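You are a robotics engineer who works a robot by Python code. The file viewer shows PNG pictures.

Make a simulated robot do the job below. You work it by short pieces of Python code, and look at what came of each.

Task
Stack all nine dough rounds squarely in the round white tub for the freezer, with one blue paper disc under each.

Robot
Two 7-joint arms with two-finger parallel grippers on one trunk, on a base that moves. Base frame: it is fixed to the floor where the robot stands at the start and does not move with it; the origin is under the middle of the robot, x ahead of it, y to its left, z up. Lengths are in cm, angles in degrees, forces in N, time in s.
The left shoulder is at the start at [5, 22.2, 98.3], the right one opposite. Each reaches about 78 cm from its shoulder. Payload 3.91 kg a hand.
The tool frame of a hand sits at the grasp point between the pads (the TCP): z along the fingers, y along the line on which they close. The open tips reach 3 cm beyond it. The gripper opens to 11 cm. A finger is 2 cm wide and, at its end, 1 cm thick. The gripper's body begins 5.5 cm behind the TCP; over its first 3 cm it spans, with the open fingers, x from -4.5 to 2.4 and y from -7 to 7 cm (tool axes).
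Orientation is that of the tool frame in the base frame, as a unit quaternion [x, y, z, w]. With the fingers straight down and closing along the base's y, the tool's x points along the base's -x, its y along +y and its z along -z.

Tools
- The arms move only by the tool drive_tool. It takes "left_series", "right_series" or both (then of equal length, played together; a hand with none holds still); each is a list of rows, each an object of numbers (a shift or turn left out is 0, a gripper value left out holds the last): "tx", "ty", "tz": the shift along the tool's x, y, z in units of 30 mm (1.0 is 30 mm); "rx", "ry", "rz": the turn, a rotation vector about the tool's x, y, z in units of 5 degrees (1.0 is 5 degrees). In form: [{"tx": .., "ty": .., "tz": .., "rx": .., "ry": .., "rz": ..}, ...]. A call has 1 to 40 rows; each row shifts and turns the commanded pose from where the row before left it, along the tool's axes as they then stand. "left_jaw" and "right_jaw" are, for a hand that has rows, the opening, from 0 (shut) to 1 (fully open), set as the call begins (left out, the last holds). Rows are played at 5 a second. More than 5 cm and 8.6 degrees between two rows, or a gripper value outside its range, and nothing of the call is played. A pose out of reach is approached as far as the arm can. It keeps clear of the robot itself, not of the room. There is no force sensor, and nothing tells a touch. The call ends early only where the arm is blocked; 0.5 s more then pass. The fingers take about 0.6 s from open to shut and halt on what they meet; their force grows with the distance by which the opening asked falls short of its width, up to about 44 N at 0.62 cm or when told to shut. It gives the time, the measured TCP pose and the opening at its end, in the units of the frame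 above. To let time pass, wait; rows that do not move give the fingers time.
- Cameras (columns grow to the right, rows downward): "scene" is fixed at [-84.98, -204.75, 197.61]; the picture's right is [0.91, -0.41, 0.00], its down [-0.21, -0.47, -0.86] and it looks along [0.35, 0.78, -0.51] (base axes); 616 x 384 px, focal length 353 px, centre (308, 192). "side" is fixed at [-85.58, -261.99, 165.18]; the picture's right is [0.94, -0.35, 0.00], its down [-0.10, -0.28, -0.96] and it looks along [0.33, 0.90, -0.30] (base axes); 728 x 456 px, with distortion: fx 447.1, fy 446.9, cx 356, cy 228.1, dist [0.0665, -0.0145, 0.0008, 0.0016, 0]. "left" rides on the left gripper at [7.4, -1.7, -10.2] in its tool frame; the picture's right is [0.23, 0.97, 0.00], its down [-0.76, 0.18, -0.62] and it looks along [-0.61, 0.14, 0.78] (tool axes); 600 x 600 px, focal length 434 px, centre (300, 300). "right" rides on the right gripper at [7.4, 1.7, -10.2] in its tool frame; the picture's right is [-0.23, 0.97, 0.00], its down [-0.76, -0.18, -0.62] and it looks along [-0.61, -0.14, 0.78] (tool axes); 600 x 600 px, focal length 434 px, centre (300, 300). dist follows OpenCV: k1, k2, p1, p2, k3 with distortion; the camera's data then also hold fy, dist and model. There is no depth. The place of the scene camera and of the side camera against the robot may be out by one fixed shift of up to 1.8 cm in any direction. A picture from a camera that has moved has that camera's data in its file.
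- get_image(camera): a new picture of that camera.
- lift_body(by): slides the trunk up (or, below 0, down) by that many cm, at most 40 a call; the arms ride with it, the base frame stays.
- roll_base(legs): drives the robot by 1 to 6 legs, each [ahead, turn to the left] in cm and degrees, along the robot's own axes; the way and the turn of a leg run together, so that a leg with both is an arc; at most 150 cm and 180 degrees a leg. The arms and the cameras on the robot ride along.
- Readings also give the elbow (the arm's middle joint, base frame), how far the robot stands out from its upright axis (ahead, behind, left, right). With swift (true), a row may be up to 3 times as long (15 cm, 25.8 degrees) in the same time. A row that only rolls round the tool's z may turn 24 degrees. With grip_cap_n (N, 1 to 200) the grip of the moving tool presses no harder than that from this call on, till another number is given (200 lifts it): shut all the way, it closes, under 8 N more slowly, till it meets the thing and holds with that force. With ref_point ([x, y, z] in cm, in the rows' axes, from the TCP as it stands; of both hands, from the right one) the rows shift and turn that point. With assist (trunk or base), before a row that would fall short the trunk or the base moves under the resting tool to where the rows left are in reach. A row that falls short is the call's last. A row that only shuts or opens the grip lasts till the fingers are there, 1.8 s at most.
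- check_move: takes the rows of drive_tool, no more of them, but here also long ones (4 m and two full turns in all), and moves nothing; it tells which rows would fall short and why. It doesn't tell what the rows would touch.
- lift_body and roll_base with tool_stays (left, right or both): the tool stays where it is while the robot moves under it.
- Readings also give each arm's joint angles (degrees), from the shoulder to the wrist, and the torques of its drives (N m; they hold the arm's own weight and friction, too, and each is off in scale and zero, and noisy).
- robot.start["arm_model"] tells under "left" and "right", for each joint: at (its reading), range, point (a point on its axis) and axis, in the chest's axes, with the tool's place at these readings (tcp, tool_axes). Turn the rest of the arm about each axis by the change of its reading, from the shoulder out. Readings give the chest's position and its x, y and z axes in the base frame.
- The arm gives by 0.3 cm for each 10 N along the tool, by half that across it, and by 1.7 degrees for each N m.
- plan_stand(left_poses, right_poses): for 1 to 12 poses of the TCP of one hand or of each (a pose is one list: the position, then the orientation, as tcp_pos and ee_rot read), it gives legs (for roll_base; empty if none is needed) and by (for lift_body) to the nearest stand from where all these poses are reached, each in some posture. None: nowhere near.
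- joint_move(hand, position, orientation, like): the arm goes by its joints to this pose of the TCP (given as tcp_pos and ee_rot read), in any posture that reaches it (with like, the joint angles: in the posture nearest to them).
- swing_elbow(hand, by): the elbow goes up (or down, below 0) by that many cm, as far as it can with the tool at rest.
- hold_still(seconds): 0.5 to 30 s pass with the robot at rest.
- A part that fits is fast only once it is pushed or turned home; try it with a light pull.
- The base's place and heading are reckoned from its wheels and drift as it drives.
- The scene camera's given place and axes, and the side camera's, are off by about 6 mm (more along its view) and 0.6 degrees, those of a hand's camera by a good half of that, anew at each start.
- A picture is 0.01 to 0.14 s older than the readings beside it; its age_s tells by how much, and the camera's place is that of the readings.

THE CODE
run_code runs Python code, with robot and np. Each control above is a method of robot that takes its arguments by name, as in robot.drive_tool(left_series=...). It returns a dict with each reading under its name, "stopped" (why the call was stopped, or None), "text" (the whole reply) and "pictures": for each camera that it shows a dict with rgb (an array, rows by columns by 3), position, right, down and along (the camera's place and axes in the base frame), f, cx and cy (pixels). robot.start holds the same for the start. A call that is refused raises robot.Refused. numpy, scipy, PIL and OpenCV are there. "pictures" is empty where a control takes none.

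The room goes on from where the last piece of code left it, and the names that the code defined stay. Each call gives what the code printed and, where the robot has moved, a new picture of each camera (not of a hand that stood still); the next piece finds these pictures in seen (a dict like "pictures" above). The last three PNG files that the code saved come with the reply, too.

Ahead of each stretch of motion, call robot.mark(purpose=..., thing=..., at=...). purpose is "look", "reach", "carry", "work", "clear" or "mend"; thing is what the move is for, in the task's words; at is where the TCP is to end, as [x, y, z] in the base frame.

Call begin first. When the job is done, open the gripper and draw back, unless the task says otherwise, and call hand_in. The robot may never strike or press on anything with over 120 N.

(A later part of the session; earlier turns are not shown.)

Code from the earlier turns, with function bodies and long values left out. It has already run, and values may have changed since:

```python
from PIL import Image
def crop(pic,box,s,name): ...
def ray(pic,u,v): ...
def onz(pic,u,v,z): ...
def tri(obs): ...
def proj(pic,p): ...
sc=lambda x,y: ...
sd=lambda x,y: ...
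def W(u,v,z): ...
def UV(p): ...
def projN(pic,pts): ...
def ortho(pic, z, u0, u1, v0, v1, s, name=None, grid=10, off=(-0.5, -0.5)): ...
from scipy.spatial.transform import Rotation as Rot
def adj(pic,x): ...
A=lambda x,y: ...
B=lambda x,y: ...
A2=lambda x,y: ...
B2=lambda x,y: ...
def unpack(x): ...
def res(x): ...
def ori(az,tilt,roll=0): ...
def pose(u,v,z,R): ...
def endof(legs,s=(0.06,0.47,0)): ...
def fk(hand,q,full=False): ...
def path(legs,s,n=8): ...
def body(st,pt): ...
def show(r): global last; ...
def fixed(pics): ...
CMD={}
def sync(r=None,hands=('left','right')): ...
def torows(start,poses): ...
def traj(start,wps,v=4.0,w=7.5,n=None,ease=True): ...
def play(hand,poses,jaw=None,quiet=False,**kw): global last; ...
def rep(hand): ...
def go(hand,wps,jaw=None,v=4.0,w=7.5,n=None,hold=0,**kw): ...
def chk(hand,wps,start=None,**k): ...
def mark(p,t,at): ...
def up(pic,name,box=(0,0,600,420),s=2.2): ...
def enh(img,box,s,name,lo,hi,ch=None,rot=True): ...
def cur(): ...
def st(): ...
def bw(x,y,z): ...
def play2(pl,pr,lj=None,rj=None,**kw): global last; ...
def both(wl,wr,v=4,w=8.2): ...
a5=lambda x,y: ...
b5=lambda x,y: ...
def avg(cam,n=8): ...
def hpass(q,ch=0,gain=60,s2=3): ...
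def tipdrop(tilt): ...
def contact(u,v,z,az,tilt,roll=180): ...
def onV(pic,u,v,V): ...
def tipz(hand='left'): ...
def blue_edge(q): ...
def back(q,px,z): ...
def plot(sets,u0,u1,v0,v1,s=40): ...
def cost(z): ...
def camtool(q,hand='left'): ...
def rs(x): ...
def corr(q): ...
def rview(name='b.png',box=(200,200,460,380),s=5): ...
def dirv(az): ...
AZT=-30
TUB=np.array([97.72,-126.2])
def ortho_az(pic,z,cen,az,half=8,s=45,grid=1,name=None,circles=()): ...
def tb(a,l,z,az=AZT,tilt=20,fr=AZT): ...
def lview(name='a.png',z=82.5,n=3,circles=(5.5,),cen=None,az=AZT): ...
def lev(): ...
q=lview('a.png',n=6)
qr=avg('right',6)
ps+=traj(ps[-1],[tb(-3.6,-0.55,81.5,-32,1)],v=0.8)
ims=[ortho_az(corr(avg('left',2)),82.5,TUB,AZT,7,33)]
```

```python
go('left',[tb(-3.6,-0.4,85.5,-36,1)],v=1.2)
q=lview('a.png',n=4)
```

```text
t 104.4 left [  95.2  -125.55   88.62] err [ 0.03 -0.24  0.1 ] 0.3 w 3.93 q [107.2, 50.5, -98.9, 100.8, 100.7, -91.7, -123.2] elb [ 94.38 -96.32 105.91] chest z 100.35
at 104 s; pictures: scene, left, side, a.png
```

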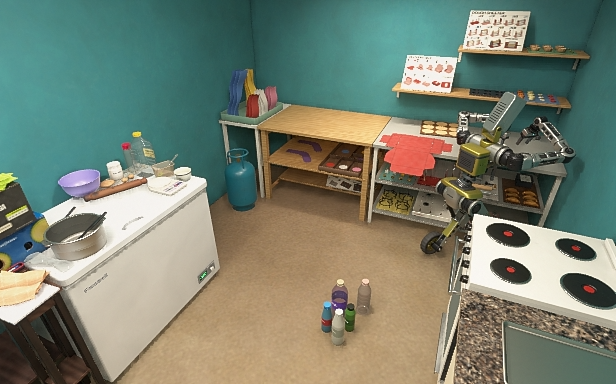

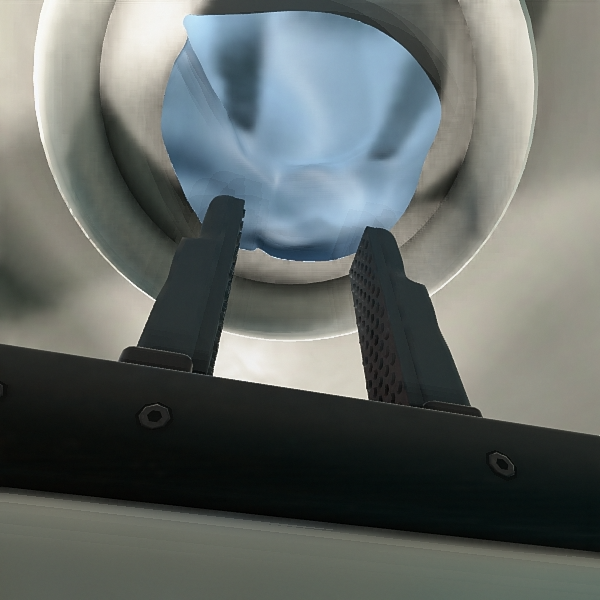

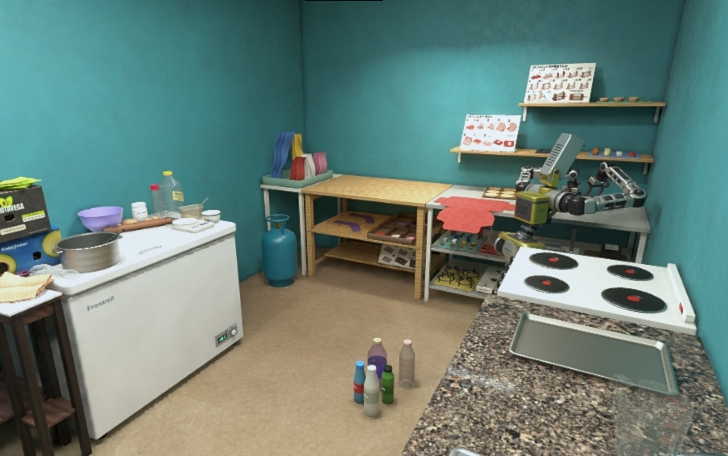

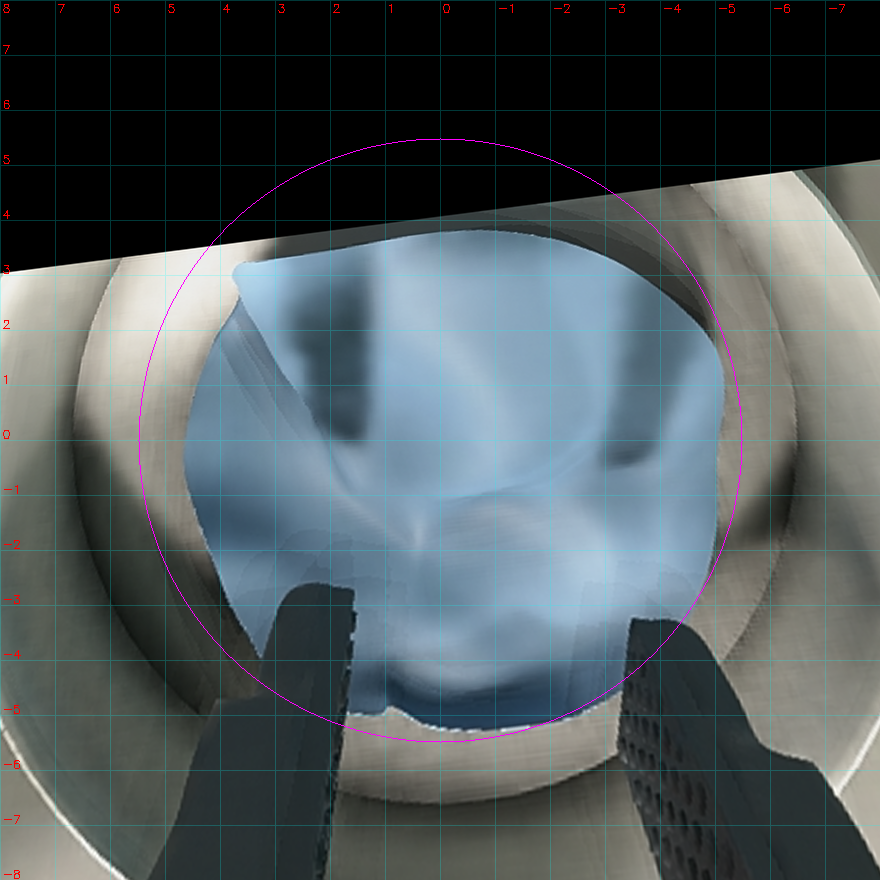

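```python
mark('mend','blue paper disc',tb(-3.5,0.5,81.5)[0])
ps=traj(CMD['left'],[tb(-3.6,0.55,84.5,-38,0.5)],v=1.5,w=4)
ps+=traj(ps[-1],[tb(-3.6,0.55,81.5,-38,0.5)],v=0.8)
play('left',ps,jaw=0.28);print(tipz(),last['left_joint torques'],lev())
ims=[ortho_az(corr(avg('left',2)),82.5,TUB,AZT,7,33)]
for j in(0.35,0.42,0.49):
    play('left',[CMD['left']],jaw=j,quiet=True);print(last['left_width'],tipz(),lev())
    ims.append(ortho_az(corr(avg('left',2)),82.5,TUB,AZT,7,33))
go('left',[tb(-3.0,0.3,86.5,-36,6)],v=1.4)
ims.append(ortho_az(corr(avg('left',2)),82.5,TUB,AZT,7,33,circles=(5.5,)));ims.append(ims[0]*0)
Image.fromarray(np.vstack([np.hstack(ims[:3]),np.hstack(ims[3:])])).save('a.png')
qr=avg('right',4);up(qr,'b.png',(215,220,375,320),8)
```

```text
t 105.9 left [  95.64 -124.76   85.6 ] err [-0.01 -0.23  1.09] 0.7 w 3.03 q [103.9, 52.5, -100.9, 102.3, 97.4, -87.7, -125.9] elb [ 94.55 -95.44 104.89] chest z 100.5
[  94.89 -124.19   82.58] [2.59, -1.53, 1.51, 0.43, 0.0, 0.42, 0.09] 0.16
3.81 [  94.82 -124.23   82.36] 0.03
4.52 [  94.83 -124.23   82.37] 0.03
5.26 [  94.87 -124.24   82.36] 0.15
t 109.0 left [  95.78 -125.01   89.65] err [-0.04 -0.17  0.06] 0.1 w 5.41 q [107.9, 53.1, -97.6, 104.3, 97.0, -90.7, -122.3] elb [ 94.37 -94.97 106.37] chest z 100.67
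at 109 s; pictures: scene, left, side, a.png, b.png
```

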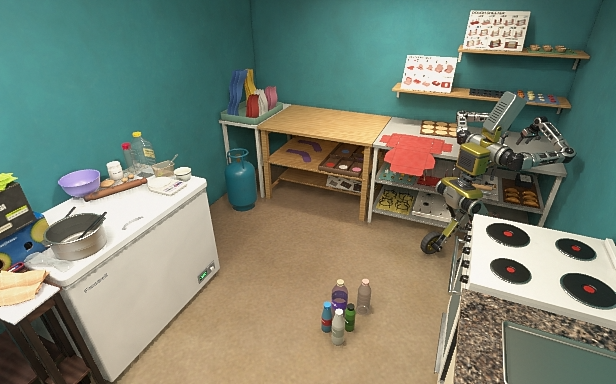

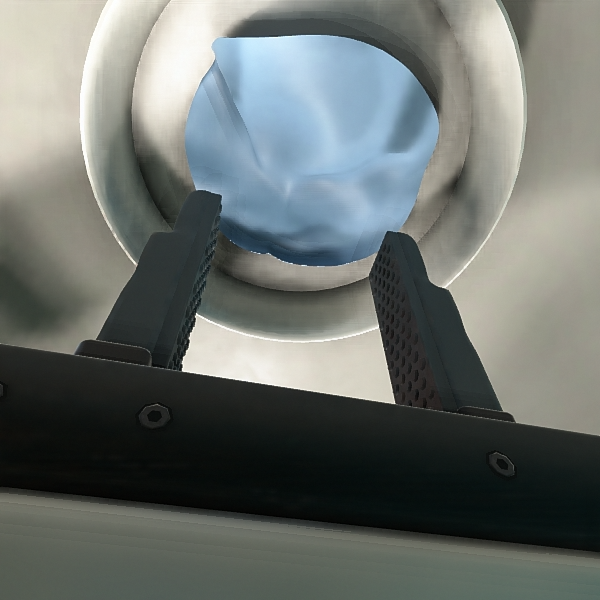

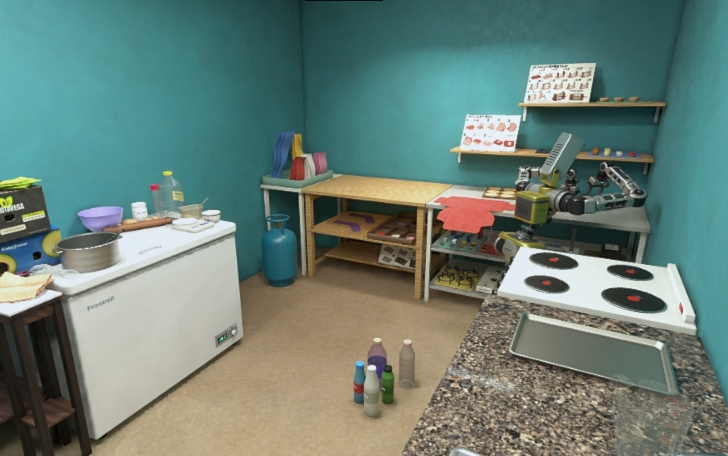

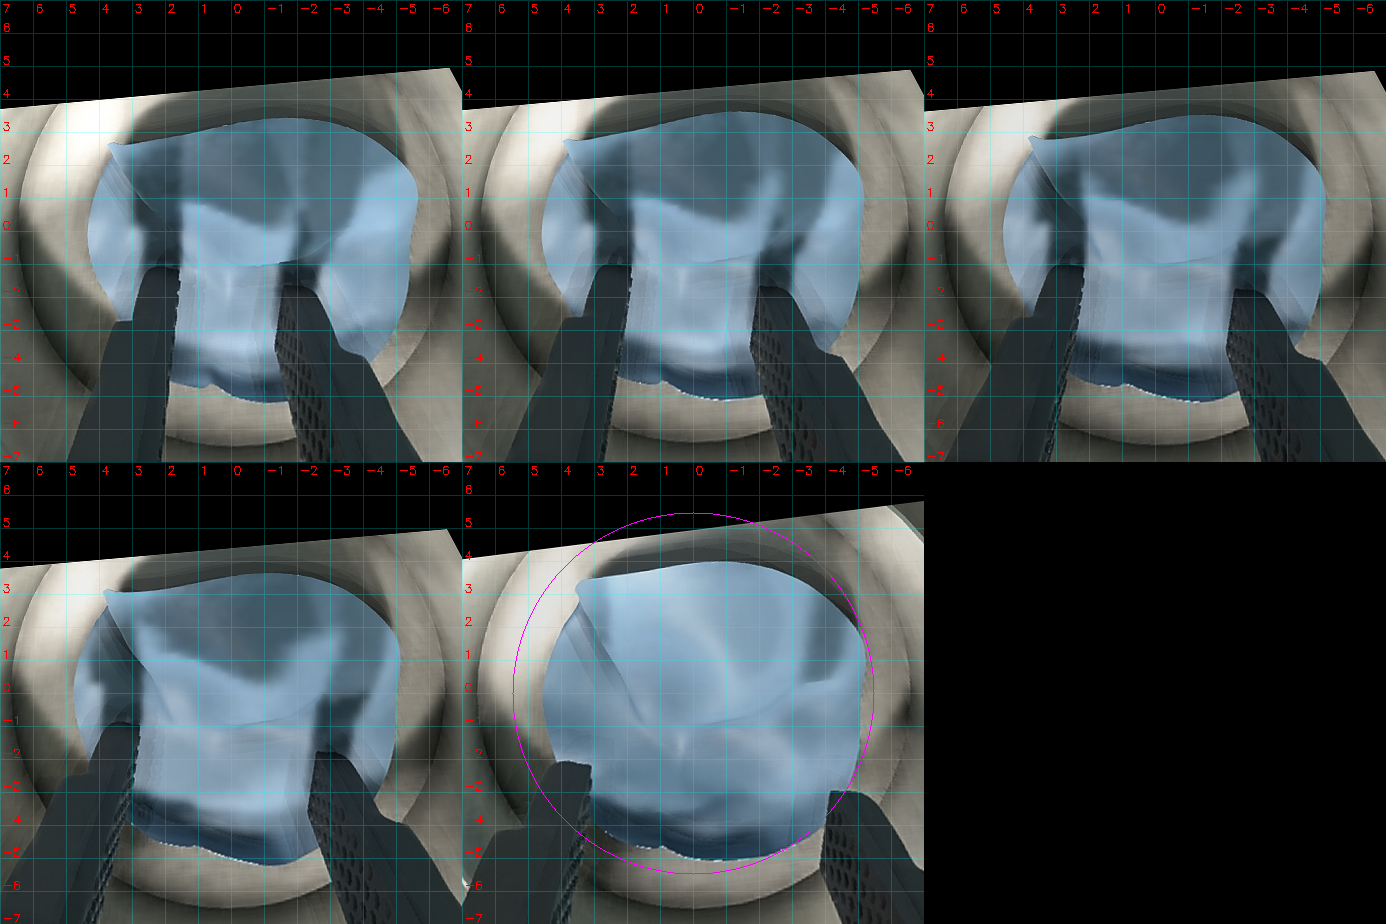

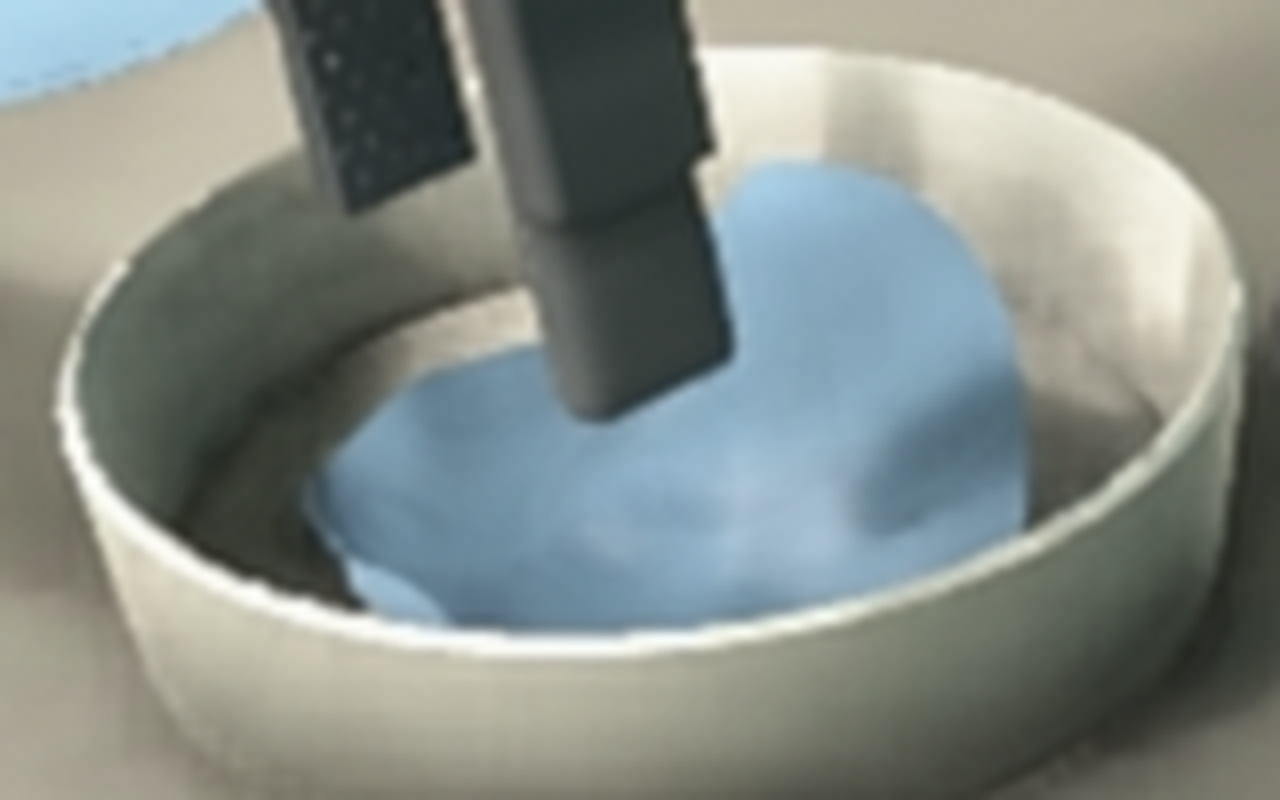

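```python
mark('mend','blue paper disc',tb(1.5,-0.3,82.35,-32,6)[0])
ps=traj(CMD['left'],[tb(-1.2,-0.3,86.5,-32,6),tb(0.2,-0.3,84.6,-32,6),tb(1.5,-0.3,82.35,-32,6)],v=1.0,w=4)
play('left',ps,jaw=0.36);print(tipz(),last['left_joint torques'],lev())
q=lview('a.png',n=3)
qr=avg('right',4);up(qr,'b.png',(215,220,375,320),8)
```

```text
t 110.9 left [  99.41 -127.65   85.57] err [-0.04 -0.08  0.13] 0.3 w 3.9 q [103.2, 48.0, -100.7, 93.6, 93.9, -85.4, -124.0] elb [ 94.62 -97.92 105.17] chest z 100.49
[  98.82 -127.28   82.48] [8.29, -1.38, 5.73, -0.71, -0.14, 0.16, -0.06] -0.07
at 111 s; pictures: scene, left, side, a.png, b.png
```

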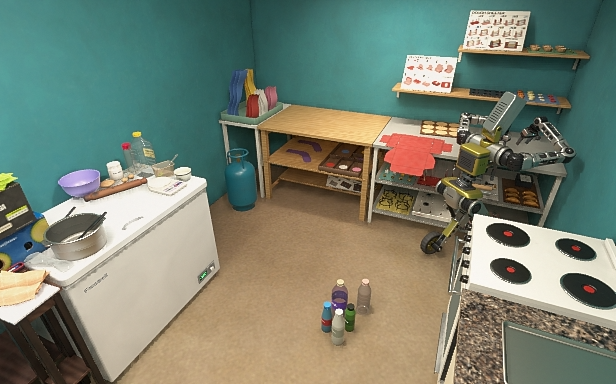

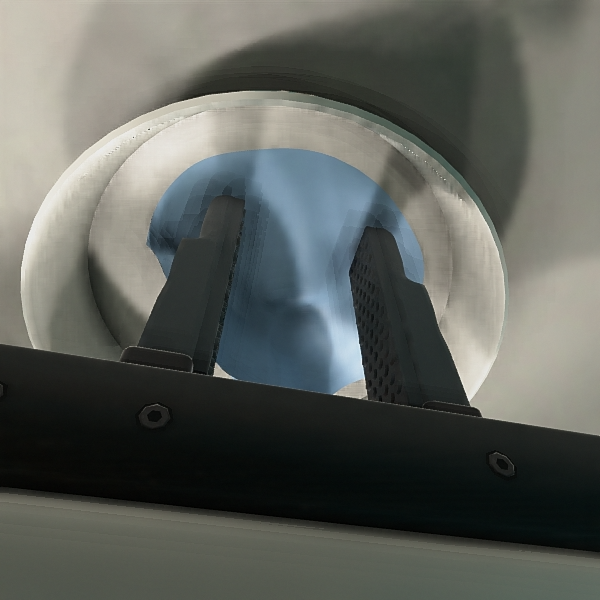

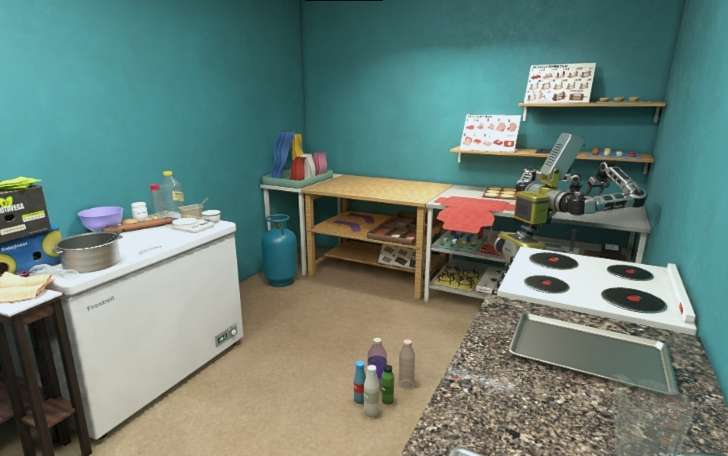

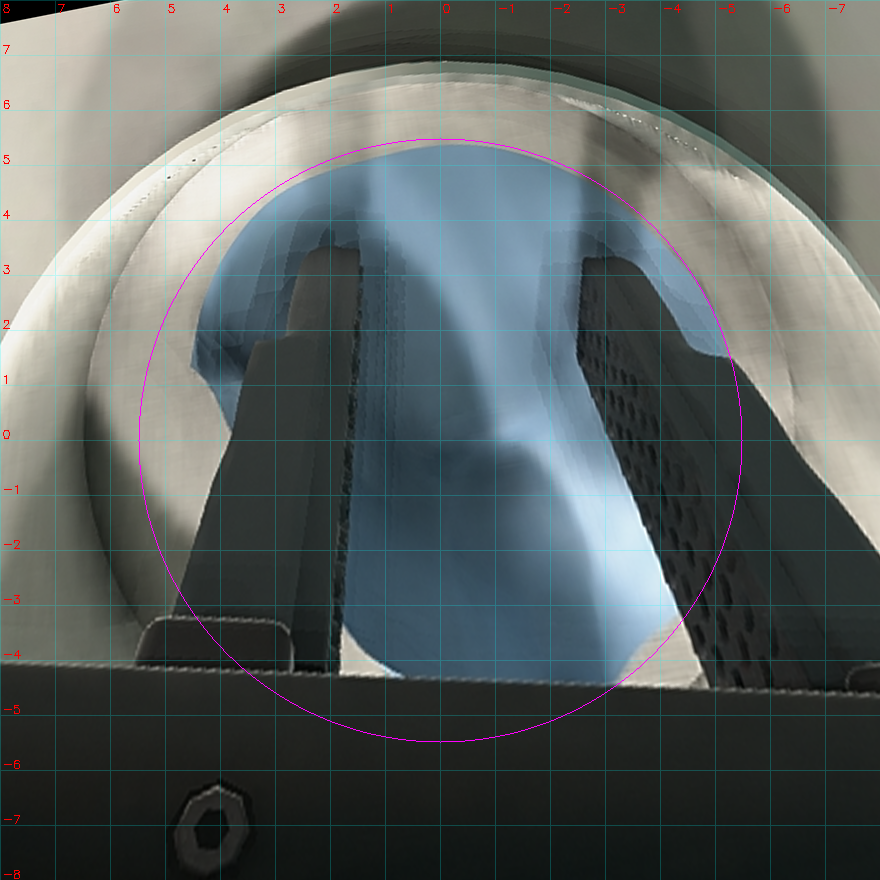

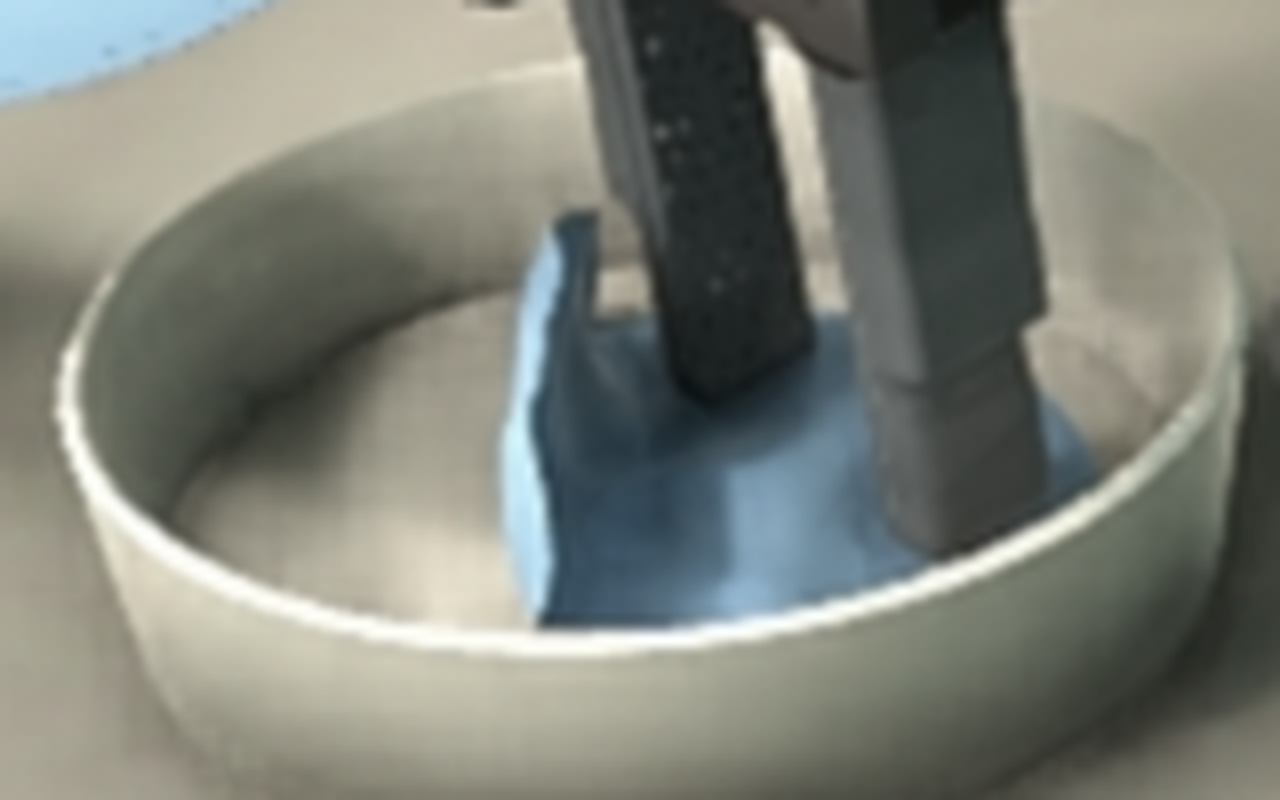

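```python
def flat(a,l,z,az):
    c=TUB+a*dirv(AZT)+l*dirv(AZT+90);R=ori(az,0,180);return (W(c[0],c[1],z+3),R)
wps=[flat(2,-0.3,87.5,-25),flat(0.3,-0.3,88,55)]
mark('mend','blue paper disc',flat(0,-0.3,82.3,55)[0])
print(robot.check_move(left_series=torows(CMD['left'],traj(CMD['left'],wps+[flat(0.3,-0.3,82.3,55)])))['text'])
go('left',wps,v=2,w=8.2)
q=lview('a.png',n=3)
qr=avg('right',4);up(qr,'b.png',(215,220,375,320),8)
```

```text
every row is in reach
t 114.4 left [  97.98 -126.73   91.17] err [ 0.15 -0.12  0.17] 0.3 w 3.9 q [112.1, 46.4, -103.1, 90.7, 105.2, -92.7, -39.0] elb [ 93.95 -98.23 108.22] chest z 100.38
at 114 s; pictures: scene, left, side, a.png, b.png
```

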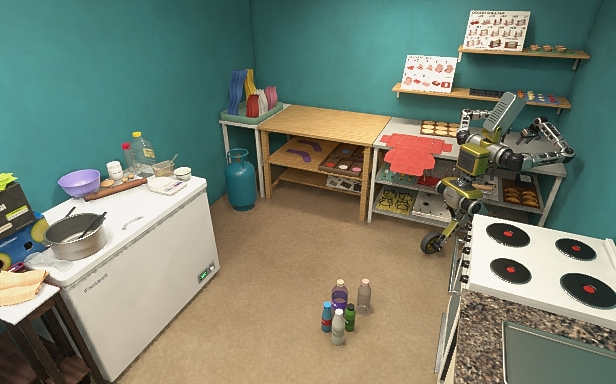

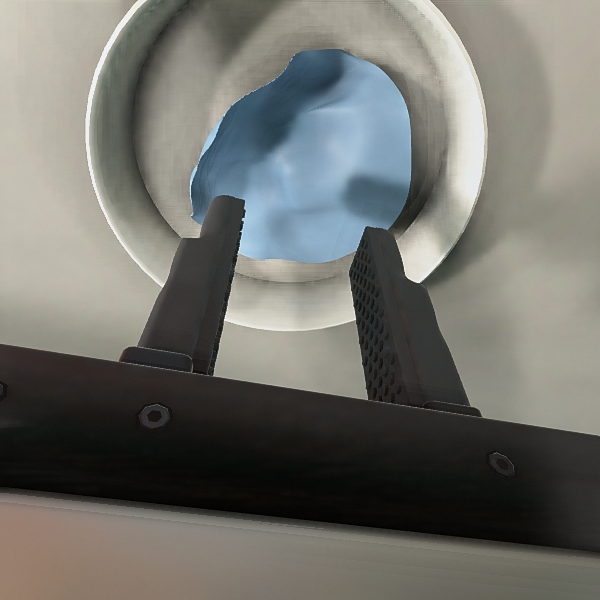

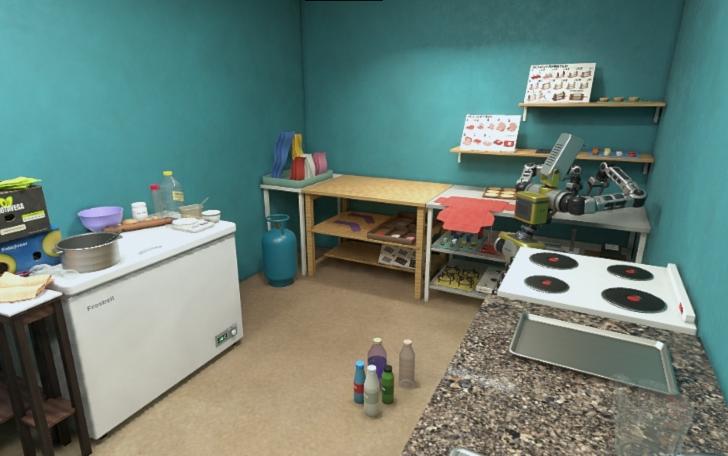

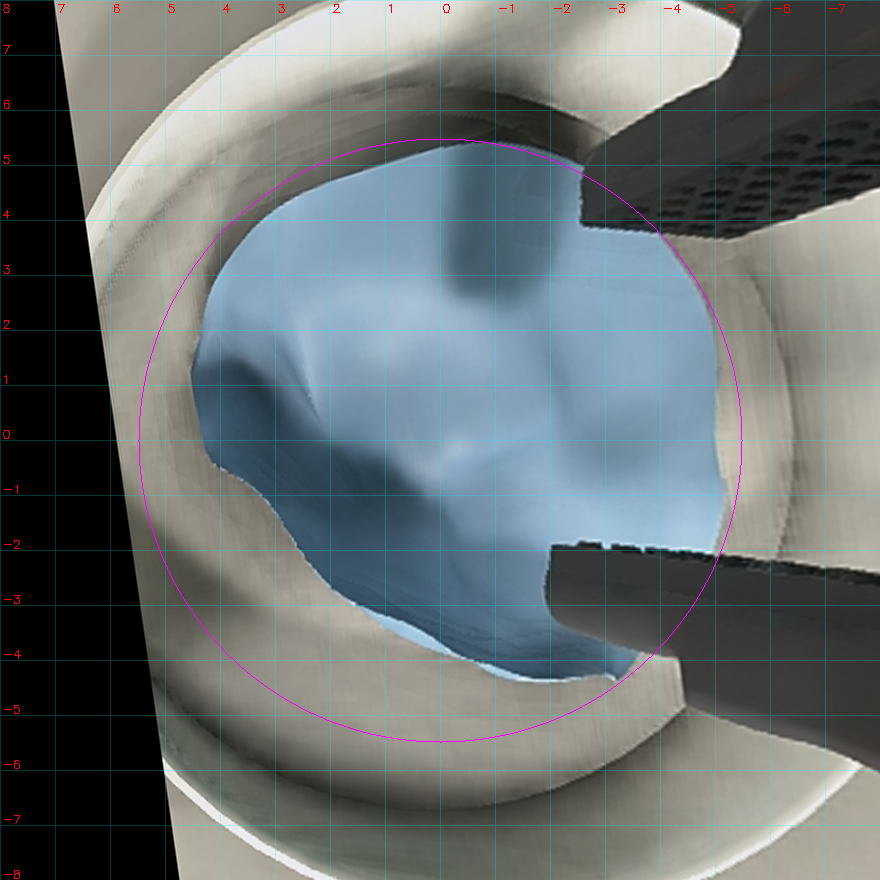

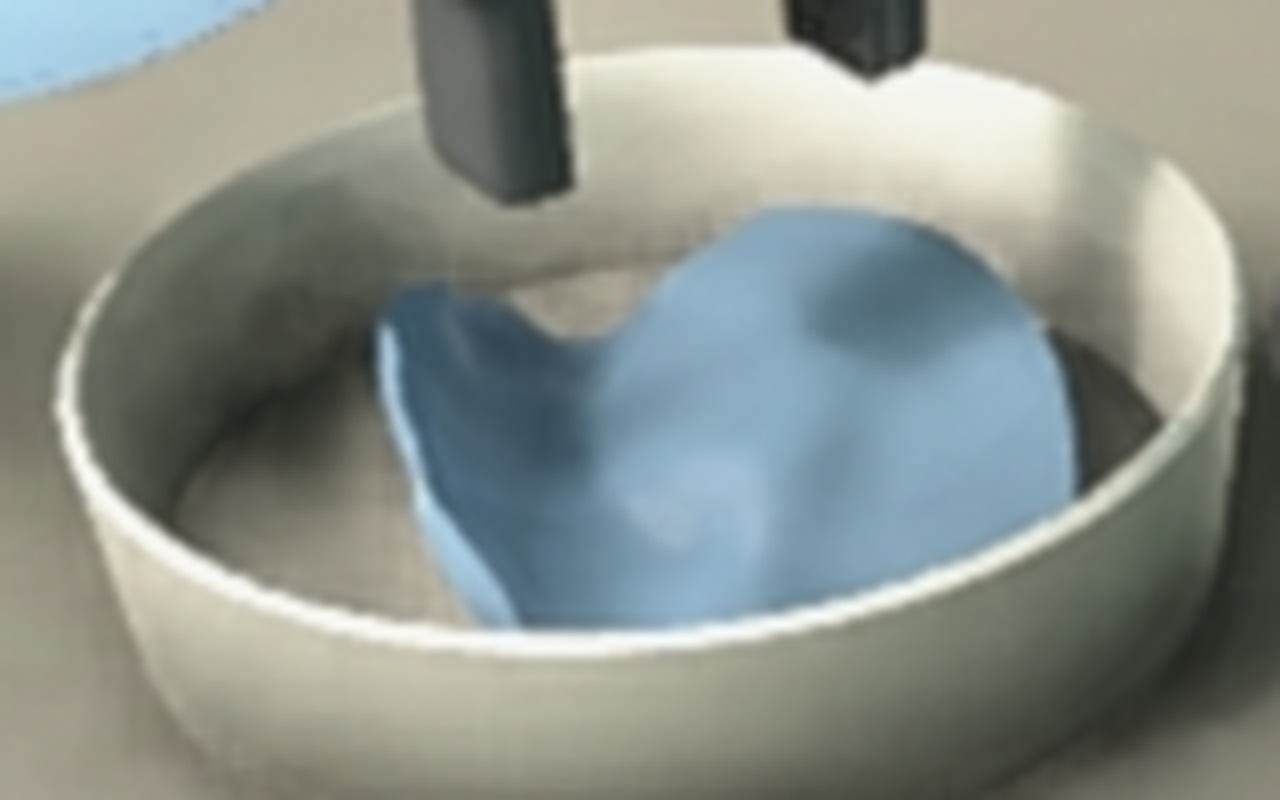

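```python
ps=traj(CMD['left'],[flat(0.3,-0.2,85,36),flat(0.0,-0.1,82.2,36)],v=1.2,w=7)
play('left',ps,jaw=0.2);print(tipz(),last['left_joint torques'],lev())
ims=[ortho_az(corr(avg('left',2)),82.5,TUB,AZT,7,45)]
for j in(0.4,0.62):
    play('left',[CMD['left']],jaw=j,quiet=True);print(last['left_width'],tipz(),lev())
    ims.append(ortho_az(corr(avg('left',2)),82.5,TUB,AZT,7,45,circles=(5.5,)))
Image.fromarray(np.hstack(ims[1:])).save('a.png')
qr=avg('right',4);up(qr,'b.png',(215,220,375,320),8)
```

```text
t 116.1 left [  97.71 -126.36   85.51] err [ 0.04 -0.07  0.31] 0.2 w 2.22 q [105.4, 48.2, -104.3, 94.2, 100.1, -86.5, -56.7] elb [ 94.67 -97.79 105.9 ] chest z 100.64
[  98.51 -125.78   82.51] [6.75, -0.95, 4.48, 0.01, 0.0, 0.14, -0.08] 0.02
4.37 [  98.53 -125.82   82.51] 0.27
6.77 [  98.48 -125.75   82.51] 0.11
at 117 s; pictures: scene, left, side, a.png, b.png
```

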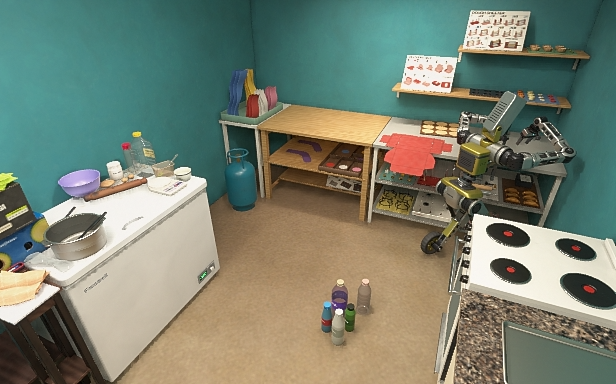

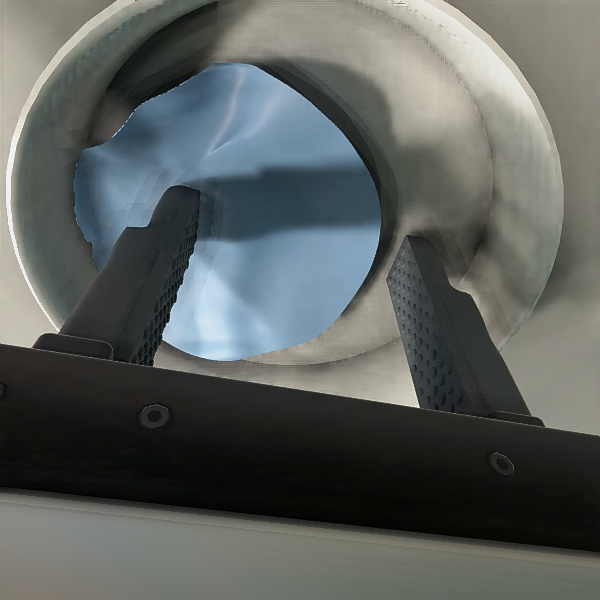

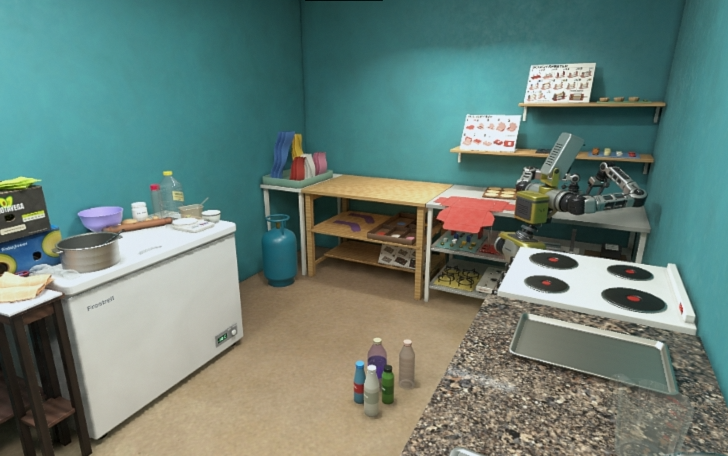

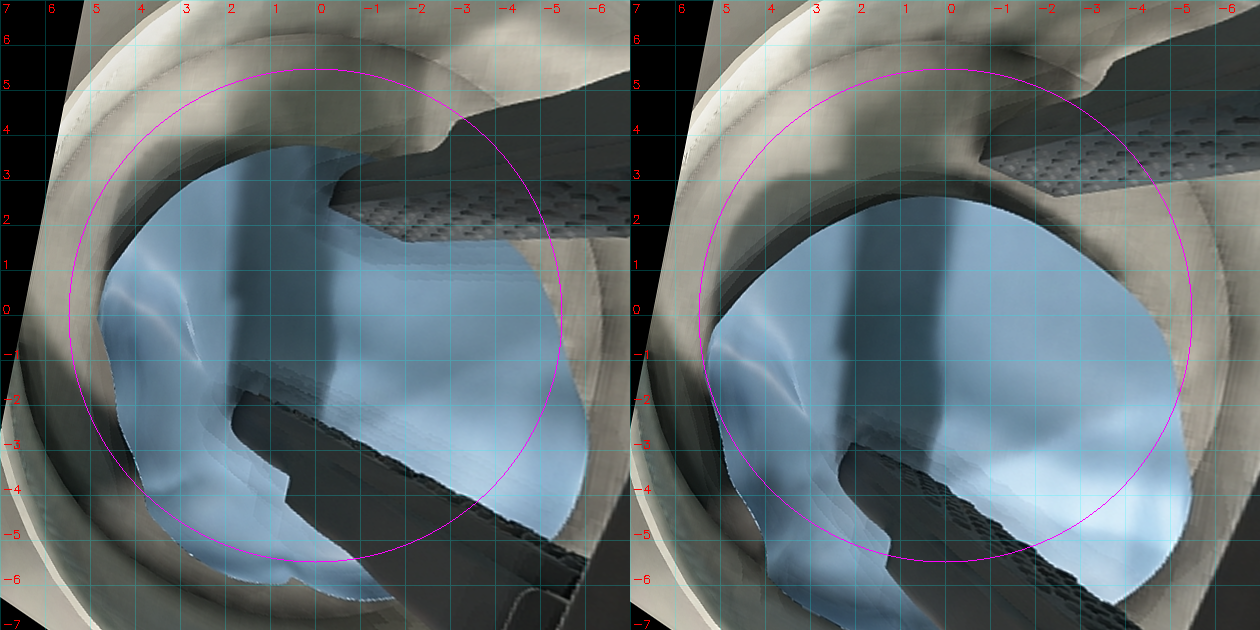

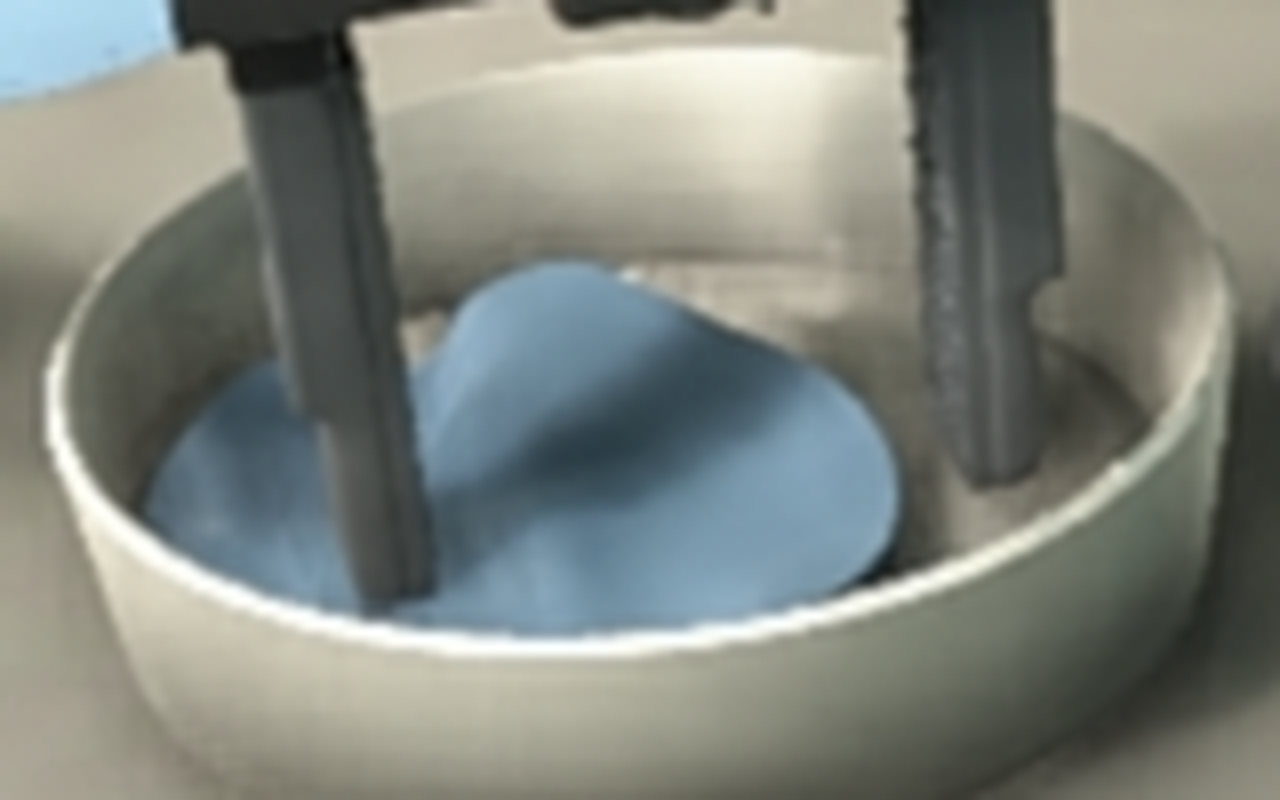

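```python
mark('mend','blue paper disc',flat(0,0,82.3,20)[0])
go('left',[flat(0,-0.1,85.6,36)],v=1.6)
go('left',[flat(-1.8,0.2,86,10)],jaw=0.0,v=1.5,w=8)
q=lview('a.png',n=3)
qr=avg('right',4);up(qr,'b.png',(215,220,375,320),8)
```

```text
t 118.6 left [  97.9  -126.32   88.58] err [ 0.23 -0.04 -0.02] 0.4 w 6.77 q [108.0, 47.9, -102.1, 92.9, 102.1, -90.6, -57.4] elb [ 94.38 -97.75 106.74] chest z 100.63
t 119.9 left [  96.3  -125.37   89.14] err [ 0.04 -0.24  0.14] 0.3 w 0.0 q [109.0, 50.3, -101.2, 98.1, 102.4, -91.5, -80.2] elb [ 94.11 -96.51 106.92] chest z 100.43
at 120 s; pictures: scene, left, side, a.png, b.png
```

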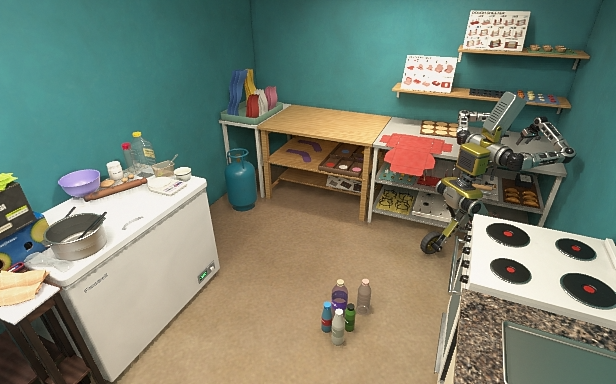

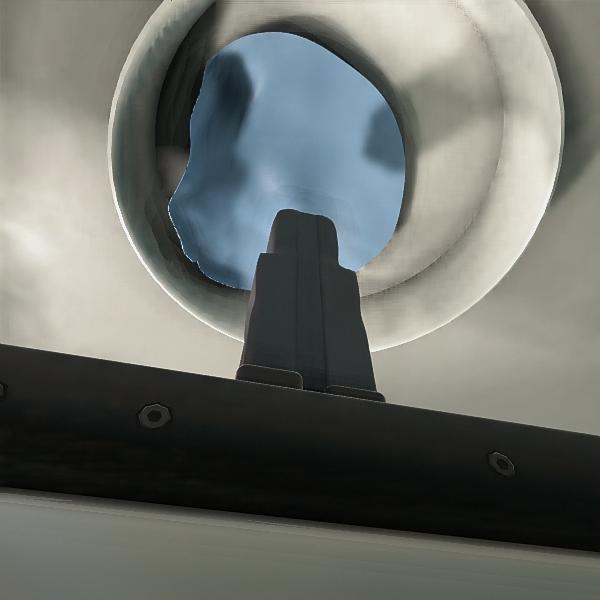

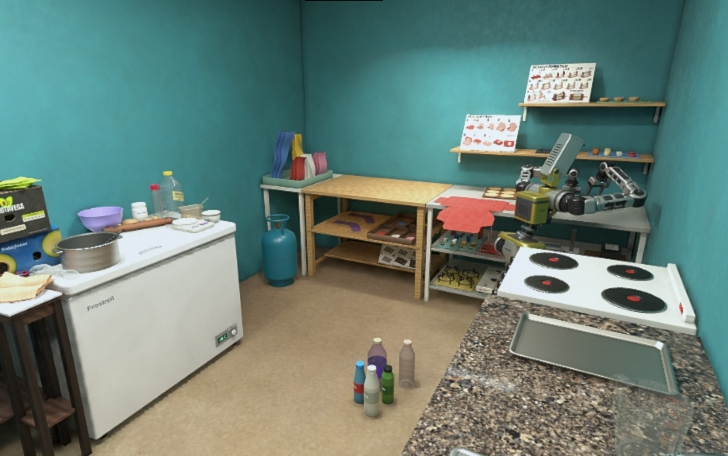

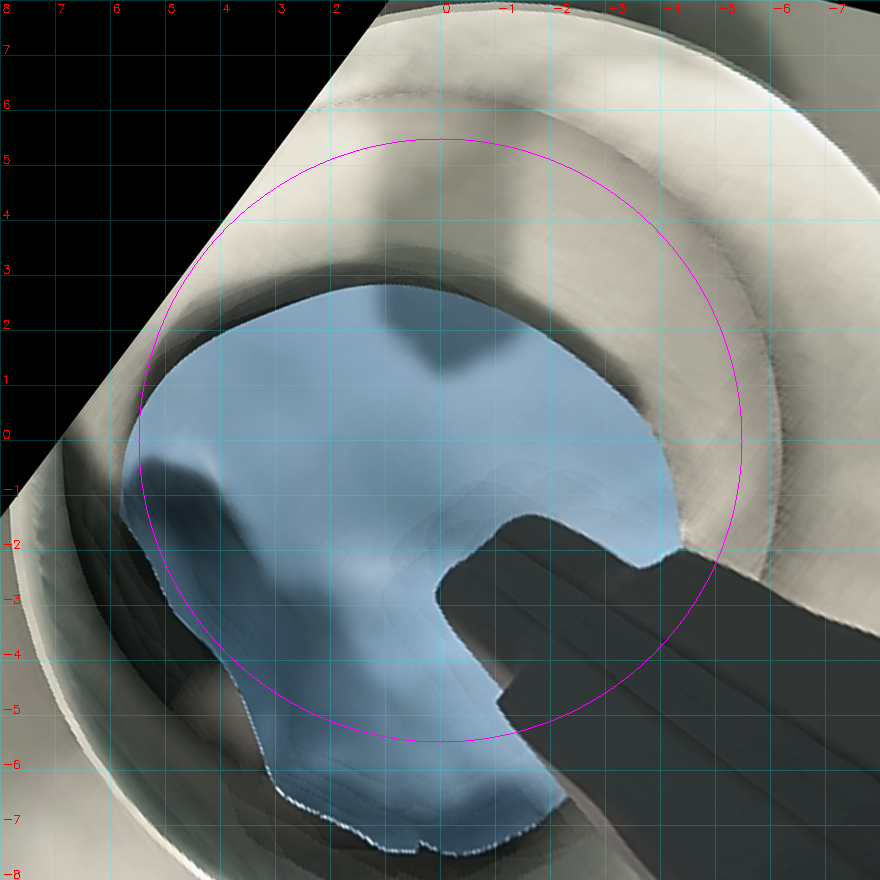

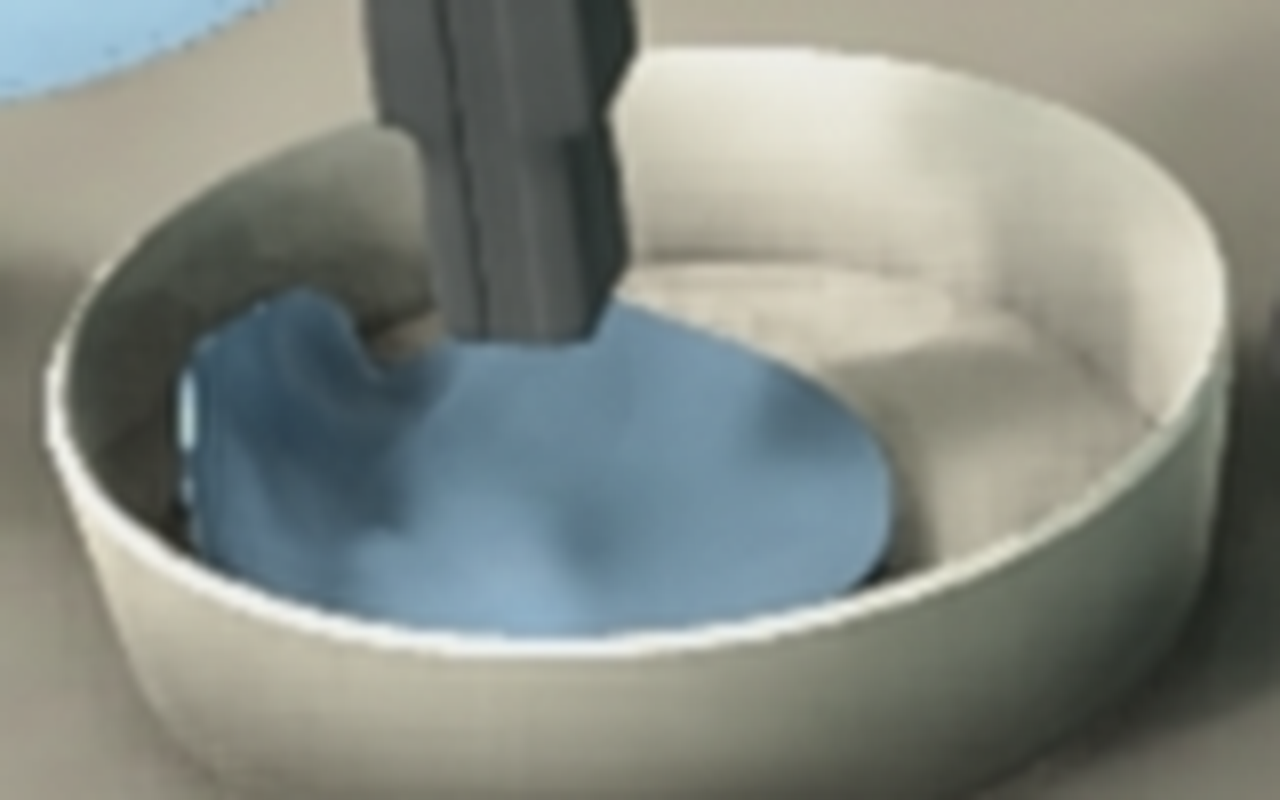

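```python
ps=traj(CMD['left'],[flat(-2.8,1.2,84.5,0),flat(-3.2,1.5,82.2,0)],v=1.2,w=7)
ps+=traj(ps[-1],[flat(-1.1,1.15,82.2,0)],v=0.8)
play('left',ps);print(tipz())
q=lview('c.png',n=2)
mark('clear','blue paper disc',tb(-3,0.5,90,-20,15)[0])
go('left',[flat(-1.1,1.15,85,0),tb(-3,0.5,90,-15,15)],v=2,jaw=0.0)
q=lview('a.png',n=3)
qr=avg('right',4);up(qr,'b.png',(215,220,375,320),8)
```

```text
t 122.0 left [  97.45 -124.7    85.49] err [ 0.11 -0.04  0.29] 0.4 w 0.0 q [104.7, 51.9, -102.7, 98.1, 98.8, -87.3, -92.0] elb [ 94.48 -96.   105.45] chest z 100.78
[  98.45 -124.72   82.49]
t 123.7 left [  95.68 -124.46   93.25] err [ 0.12 -0.14  0.09] 0.2 w 0.0 q [116.4, 52.7, -100.9, 109.3, 93.4, -92.6, -97.3] elb [ 93.57 -94.79 108.49] chest z 100.36
at 124 s; pictures: scene, left, side, c.png, a.png, b.png
```

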